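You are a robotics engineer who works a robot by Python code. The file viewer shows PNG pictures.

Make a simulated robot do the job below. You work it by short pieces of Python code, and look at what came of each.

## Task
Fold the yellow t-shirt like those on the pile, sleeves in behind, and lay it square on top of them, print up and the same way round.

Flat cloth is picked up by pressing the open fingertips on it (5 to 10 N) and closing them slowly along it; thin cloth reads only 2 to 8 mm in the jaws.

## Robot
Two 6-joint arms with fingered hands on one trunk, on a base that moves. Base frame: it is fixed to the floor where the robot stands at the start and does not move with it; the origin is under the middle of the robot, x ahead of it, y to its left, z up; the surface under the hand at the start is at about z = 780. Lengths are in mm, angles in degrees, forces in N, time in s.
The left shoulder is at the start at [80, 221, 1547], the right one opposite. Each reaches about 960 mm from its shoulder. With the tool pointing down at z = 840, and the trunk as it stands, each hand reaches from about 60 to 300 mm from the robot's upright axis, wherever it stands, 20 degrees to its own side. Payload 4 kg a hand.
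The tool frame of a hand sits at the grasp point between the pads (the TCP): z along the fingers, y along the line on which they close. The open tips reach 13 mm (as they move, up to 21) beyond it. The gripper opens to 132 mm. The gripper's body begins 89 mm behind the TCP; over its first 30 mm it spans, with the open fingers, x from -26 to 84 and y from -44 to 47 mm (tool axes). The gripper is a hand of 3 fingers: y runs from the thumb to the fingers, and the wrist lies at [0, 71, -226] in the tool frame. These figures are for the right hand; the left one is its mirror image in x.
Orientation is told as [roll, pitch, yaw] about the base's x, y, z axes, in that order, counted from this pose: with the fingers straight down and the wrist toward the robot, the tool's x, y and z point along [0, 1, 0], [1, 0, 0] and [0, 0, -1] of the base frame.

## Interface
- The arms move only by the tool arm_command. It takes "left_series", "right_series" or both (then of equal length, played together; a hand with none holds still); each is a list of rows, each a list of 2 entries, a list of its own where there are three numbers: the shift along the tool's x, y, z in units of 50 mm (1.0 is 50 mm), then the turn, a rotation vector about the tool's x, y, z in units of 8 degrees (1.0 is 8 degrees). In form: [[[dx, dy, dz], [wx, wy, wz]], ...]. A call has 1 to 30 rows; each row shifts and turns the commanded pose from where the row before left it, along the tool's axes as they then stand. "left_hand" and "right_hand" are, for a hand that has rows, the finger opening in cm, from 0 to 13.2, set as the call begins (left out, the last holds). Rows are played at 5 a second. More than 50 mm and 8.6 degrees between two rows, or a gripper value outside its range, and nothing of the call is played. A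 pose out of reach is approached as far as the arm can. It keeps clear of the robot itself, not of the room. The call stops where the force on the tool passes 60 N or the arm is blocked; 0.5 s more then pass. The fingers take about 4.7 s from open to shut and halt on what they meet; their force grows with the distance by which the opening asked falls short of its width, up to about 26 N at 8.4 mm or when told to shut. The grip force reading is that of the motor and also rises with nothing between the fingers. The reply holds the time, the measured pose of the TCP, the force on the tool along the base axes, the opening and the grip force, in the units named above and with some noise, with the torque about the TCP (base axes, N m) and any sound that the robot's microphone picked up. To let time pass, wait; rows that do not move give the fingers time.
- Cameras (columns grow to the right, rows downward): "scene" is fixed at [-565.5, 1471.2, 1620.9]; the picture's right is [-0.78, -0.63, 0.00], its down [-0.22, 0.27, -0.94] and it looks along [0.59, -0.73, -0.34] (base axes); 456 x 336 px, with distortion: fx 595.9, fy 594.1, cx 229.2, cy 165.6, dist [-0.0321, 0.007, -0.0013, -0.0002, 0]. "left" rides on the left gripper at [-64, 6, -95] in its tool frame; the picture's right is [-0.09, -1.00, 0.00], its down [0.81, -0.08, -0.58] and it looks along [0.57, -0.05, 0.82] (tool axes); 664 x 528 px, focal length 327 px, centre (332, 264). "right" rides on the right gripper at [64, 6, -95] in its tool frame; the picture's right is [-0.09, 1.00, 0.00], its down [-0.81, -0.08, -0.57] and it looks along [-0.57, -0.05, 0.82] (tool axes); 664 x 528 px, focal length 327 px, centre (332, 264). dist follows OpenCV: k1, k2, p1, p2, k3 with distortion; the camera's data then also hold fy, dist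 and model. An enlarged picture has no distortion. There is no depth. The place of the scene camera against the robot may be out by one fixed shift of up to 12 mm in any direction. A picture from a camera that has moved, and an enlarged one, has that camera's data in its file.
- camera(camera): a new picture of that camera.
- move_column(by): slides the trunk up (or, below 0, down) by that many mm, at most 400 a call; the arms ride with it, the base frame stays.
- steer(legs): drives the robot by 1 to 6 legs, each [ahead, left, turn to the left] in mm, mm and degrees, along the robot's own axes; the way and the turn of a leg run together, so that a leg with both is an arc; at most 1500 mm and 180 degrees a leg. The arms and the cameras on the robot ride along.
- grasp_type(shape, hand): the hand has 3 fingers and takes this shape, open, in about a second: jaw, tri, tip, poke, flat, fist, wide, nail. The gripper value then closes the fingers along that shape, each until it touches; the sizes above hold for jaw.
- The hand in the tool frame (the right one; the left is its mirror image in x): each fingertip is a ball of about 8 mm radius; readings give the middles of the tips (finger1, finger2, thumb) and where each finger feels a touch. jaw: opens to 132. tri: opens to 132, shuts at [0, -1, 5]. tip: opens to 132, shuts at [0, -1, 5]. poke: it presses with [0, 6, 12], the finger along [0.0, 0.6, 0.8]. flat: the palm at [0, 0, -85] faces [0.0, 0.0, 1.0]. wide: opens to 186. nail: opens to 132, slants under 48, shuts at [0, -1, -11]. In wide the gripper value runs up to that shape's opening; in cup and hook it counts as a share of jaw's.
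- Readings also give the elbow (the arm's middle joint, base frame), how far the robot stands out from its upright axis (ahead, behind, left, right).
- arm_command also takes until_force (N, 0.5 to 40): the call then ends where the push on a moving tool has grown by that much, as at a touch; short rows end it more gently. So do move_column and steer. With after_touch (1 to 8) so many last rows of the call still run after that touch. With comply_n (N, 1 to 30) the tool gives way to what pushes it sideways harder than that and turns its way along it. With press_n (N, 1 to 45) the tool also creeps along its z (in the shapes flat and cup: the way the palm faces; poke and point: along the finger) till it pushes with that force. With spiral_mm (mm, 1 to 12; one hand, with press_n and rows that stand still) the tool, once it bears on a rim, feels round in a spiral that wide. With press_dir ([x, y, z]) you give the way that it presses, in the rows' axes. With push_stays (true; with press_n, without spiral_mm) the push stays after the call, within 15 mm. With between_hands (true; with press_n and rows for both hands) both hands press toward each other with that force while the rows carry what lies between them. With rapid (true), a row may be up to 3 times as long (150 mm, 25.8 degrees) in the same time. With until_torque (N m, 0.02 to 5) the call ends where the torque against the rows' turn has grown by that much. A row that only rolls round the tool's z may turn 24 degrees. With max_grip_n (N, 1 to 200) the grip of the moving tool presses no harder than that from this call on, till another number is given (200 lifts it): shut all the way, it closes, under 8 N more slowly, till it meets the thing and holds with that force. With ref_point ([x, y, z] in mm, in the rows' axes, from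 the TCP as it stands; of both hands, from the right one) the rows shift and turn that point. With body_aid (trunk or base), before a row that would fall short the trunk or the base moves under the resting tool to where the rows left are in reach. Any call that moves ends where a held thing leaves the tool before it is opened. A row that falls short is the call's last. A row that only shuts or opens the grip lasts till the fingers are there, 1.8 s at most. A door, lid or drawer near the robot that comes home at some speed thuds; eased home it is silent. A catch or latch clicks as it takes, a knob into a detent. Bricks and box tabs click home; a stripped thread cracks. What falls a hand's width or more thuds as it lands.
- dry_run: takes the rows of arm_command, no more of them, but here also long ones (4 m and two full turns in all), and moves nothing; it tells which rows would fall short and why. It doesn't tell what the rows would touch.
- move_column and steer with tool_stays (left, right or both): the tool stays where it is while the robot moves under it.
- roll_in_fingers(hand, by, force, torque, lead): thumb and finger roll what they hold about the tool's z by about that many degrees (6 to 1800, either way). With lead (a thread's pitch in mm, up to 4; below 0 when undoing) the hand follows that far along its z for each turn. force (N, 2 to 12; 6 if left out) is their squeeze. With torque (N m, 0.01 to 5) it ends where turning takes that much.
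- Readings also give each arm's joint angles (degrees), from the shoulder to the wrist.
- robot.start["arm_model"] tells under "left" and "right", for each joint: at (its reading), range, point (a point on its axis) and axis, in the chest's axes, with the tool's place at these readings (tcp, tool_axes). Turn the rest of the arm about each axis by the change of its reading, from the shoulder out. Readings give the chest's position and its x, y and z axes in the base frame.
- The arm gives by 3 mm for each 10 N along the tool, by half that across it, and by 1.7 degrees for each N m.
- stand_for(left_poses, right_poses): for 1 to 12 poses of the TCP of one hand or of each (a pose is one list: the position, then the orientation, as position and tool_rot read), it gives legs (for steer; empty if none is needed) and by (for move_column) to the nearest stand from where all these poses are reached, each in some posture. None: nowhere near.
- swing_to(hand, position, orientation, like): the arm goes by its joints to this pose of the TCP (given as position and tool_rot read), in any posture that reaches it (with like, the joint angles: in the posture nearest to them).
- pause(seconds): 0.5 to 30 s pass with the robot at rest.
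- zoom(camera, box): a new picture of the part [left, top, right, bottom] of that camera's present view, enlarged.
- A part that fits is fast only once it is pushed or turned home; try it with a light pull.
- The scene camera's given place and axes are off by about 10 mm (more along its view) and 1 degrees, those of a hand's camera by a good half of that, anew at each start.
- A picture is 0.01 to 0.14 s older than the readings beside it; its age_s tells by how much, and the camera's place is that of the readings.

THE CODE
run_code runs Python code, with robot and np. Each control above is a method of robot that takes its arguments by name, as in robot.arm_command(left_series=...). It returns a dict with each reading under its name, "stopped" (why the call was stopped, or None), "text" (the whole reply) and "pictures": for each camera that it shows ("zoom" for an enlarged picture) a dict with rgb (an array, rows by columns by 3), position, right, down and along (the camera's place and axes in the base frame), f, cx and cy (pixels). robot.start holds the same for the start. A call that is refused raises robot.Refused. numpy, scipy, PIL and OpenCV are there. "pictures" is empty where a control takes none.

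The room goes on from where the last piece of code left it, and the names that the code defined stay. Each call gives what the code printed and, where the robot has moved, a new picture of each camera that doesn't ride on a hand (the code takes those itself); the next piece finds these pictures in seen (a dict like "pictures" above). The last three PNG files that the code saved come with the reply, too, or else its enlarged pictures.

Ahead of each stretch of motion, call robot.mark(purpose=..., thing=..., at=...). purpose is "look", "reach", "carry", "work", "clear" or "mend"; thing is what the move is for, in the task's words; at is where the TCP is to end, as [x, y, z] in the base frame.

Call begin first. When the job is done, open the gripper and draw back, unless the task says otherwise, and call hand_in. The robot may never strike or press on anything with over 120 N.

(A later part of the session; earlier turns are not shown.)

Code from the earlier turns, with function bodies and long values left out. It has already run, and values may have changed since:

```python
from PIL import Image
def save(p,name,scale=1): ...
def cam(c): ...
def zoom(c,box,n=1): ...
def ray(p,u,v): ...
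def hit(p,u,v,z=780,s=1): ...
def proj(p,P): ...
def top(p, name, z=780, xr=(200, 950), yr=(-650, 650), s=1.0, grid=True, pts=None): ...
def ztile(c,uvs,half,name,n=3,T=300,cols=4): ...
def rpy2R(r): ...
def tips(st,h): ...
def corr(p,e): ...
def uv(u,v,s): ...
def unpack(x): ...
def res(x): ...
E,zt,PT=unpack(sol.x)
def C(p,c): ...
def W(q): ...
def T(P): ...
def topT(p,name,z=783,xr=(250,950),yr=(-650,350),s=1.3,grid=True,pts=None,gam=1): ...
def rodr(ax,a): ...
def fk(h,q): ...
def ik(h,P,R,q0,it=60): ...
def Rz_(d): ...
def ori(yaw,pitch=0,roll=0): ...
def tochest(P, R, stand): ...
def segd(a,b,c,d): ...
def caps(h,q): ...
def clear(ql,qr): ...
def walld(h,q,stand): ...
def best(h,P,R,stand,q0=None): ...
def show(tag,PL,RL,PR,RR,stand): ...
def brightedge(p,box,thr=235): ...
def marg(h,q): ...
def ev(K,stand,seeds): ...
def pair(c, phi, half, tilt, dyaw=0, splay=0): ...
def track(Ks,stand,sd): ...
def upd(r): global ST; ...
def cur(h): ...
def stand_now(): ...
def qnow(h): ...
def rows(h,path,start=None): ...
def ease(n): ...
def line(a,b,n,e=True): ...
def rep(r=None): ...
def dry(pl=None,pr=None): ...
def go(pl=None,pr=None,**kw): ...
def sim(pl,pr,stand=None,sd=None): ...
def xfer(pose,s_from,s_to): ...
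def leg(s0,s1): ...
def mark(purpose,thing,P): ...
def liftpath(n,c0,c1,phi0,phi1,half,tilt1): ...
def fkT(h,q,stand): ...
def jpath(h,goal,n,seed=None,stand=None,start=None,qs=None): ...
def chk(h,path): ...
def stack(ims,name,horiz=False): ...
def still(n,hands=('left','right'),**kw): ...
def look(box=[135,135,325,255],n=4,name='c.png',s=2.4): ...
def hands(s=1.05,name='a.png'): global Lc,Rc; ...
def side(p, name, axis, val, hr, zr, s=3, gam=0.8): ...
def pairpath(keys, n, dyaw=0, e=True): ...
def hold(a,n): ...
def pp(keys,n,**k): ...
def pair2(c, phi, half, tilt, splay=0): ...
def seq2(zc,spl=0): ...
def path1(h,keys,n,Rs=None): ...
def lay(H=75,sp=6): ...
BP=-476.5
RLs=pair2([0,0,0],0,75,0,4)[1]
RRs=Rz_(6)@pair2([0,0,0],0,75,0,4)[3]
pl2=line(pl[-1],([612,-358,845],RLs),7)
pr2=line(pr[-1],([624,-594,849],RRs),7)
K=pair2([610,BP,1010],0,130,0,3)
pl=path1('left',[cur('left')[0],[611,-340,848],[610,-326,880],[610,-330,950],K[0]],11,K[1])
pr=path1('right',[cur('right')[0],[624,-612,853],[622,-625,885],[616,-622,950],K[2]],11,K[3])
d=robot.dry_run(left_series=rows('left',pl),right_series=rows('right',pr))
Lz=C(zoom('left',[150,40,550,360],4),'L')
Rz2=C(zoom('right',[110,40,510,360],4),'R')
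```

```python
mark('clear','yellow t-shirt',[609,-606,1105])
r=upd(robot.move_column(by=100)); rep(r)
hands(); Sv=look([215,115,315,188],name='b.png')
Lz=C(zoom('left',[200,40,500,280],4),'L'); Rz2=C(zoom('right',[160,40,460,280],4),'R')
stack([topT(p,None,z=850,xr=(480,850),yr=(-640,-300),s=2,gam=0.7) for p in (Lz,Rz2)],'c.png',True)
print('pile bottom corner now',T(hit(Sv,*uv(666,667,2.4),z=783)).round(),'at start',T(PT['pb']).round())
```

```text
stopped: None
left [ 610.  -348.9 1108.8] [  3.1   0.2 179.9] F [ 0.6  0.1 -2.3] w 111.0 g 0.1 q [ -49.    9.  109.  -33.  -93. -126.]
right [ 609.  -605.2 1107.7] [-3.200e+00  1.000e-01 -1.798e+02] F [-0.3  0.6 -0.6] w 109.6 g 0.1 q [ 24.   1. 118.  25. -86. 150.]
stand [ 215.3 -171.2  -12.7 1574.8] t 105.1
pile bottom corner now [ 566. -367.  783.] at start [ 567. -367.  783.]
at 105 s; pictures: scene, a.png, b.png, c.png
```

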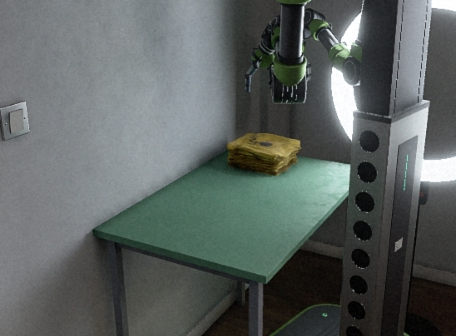

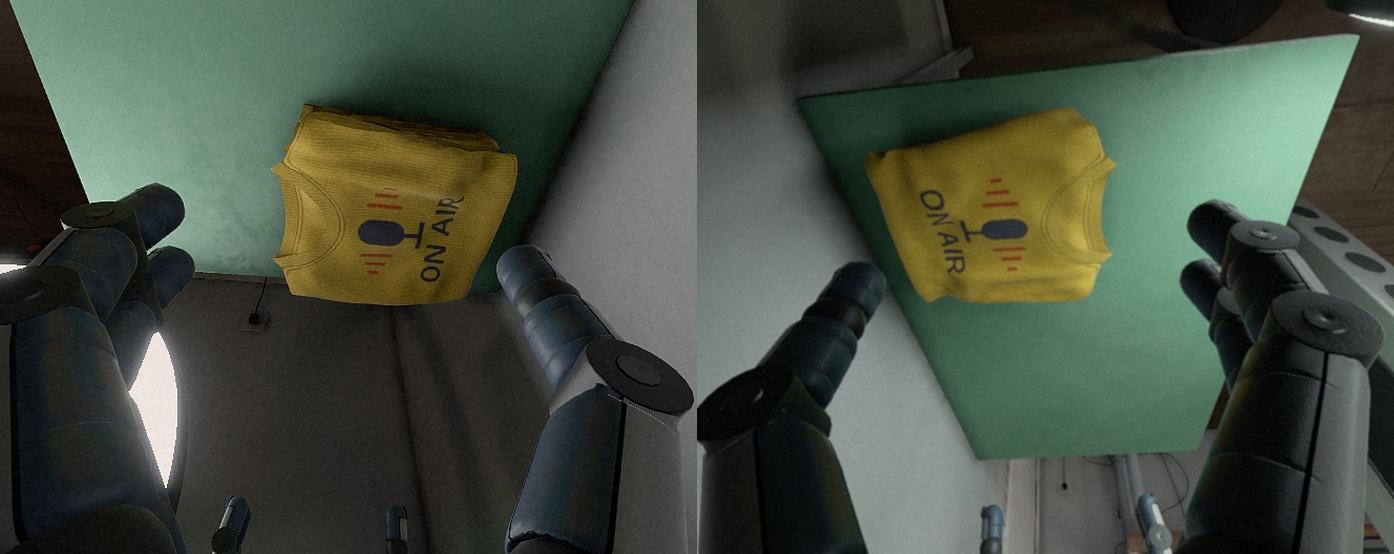

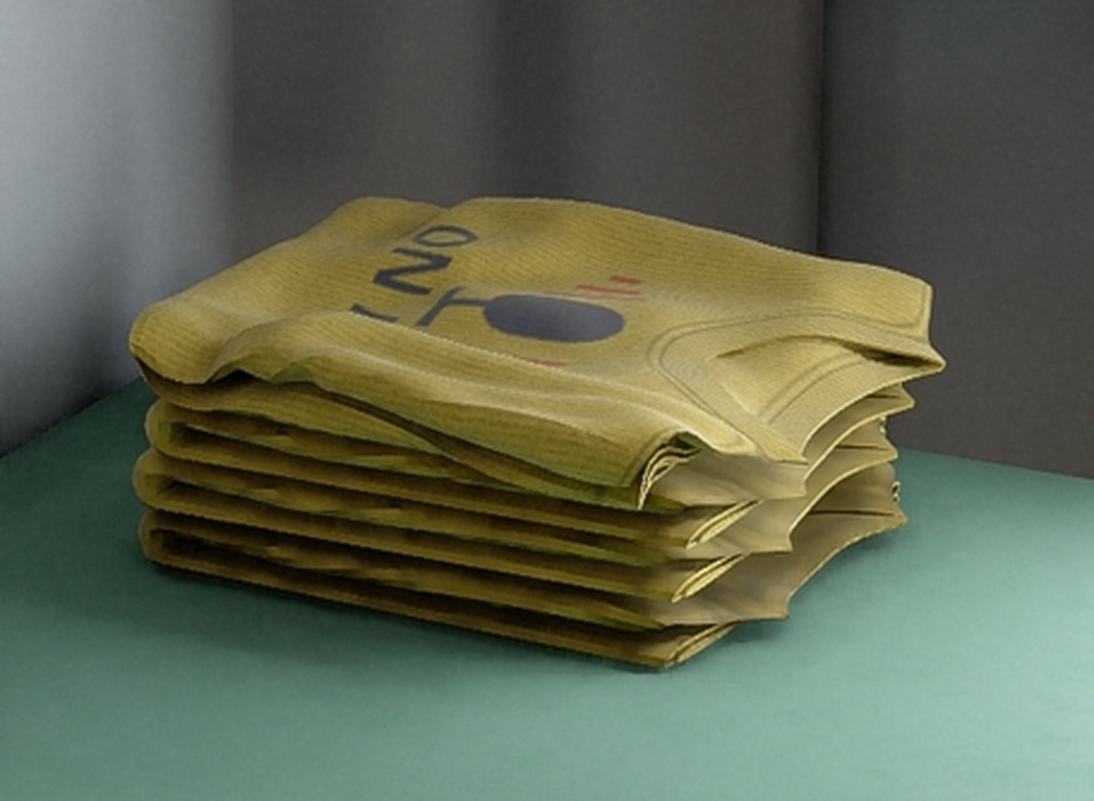

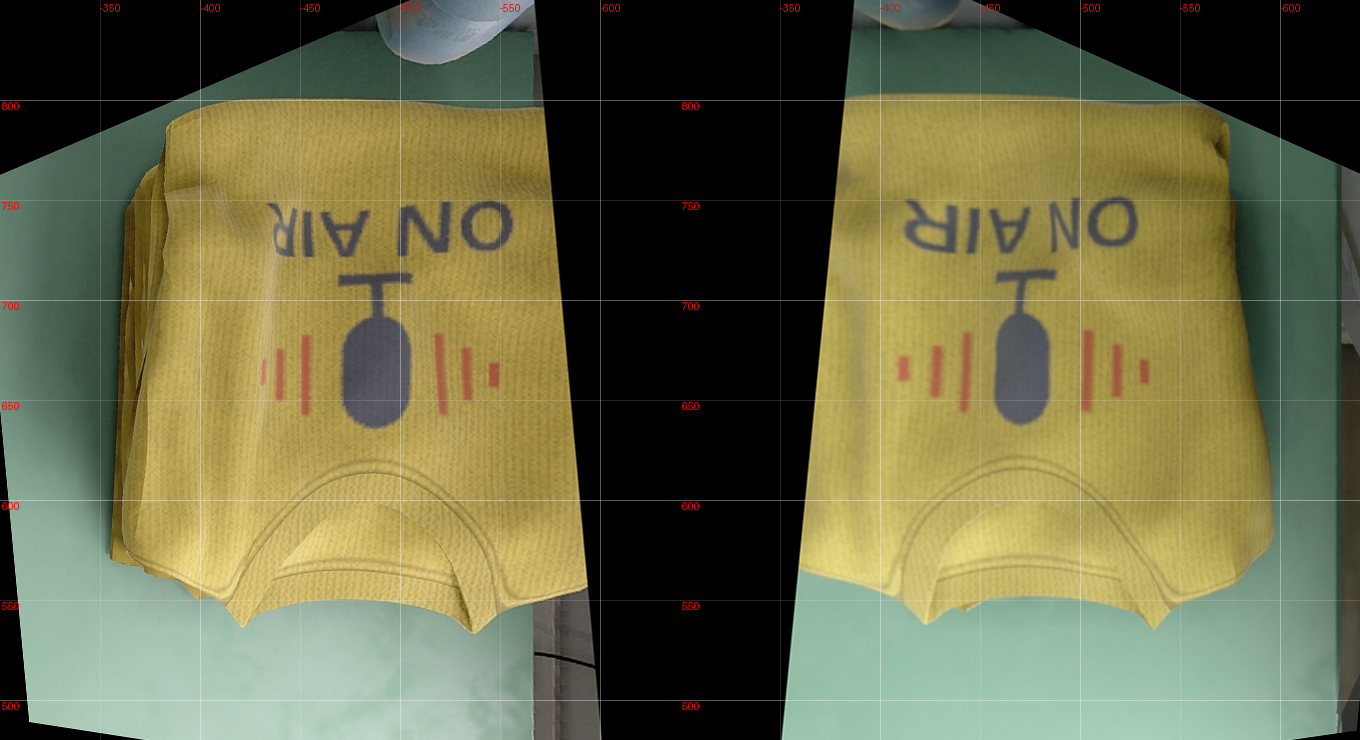

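Request:
hand_in()

```text
Handed in.
```

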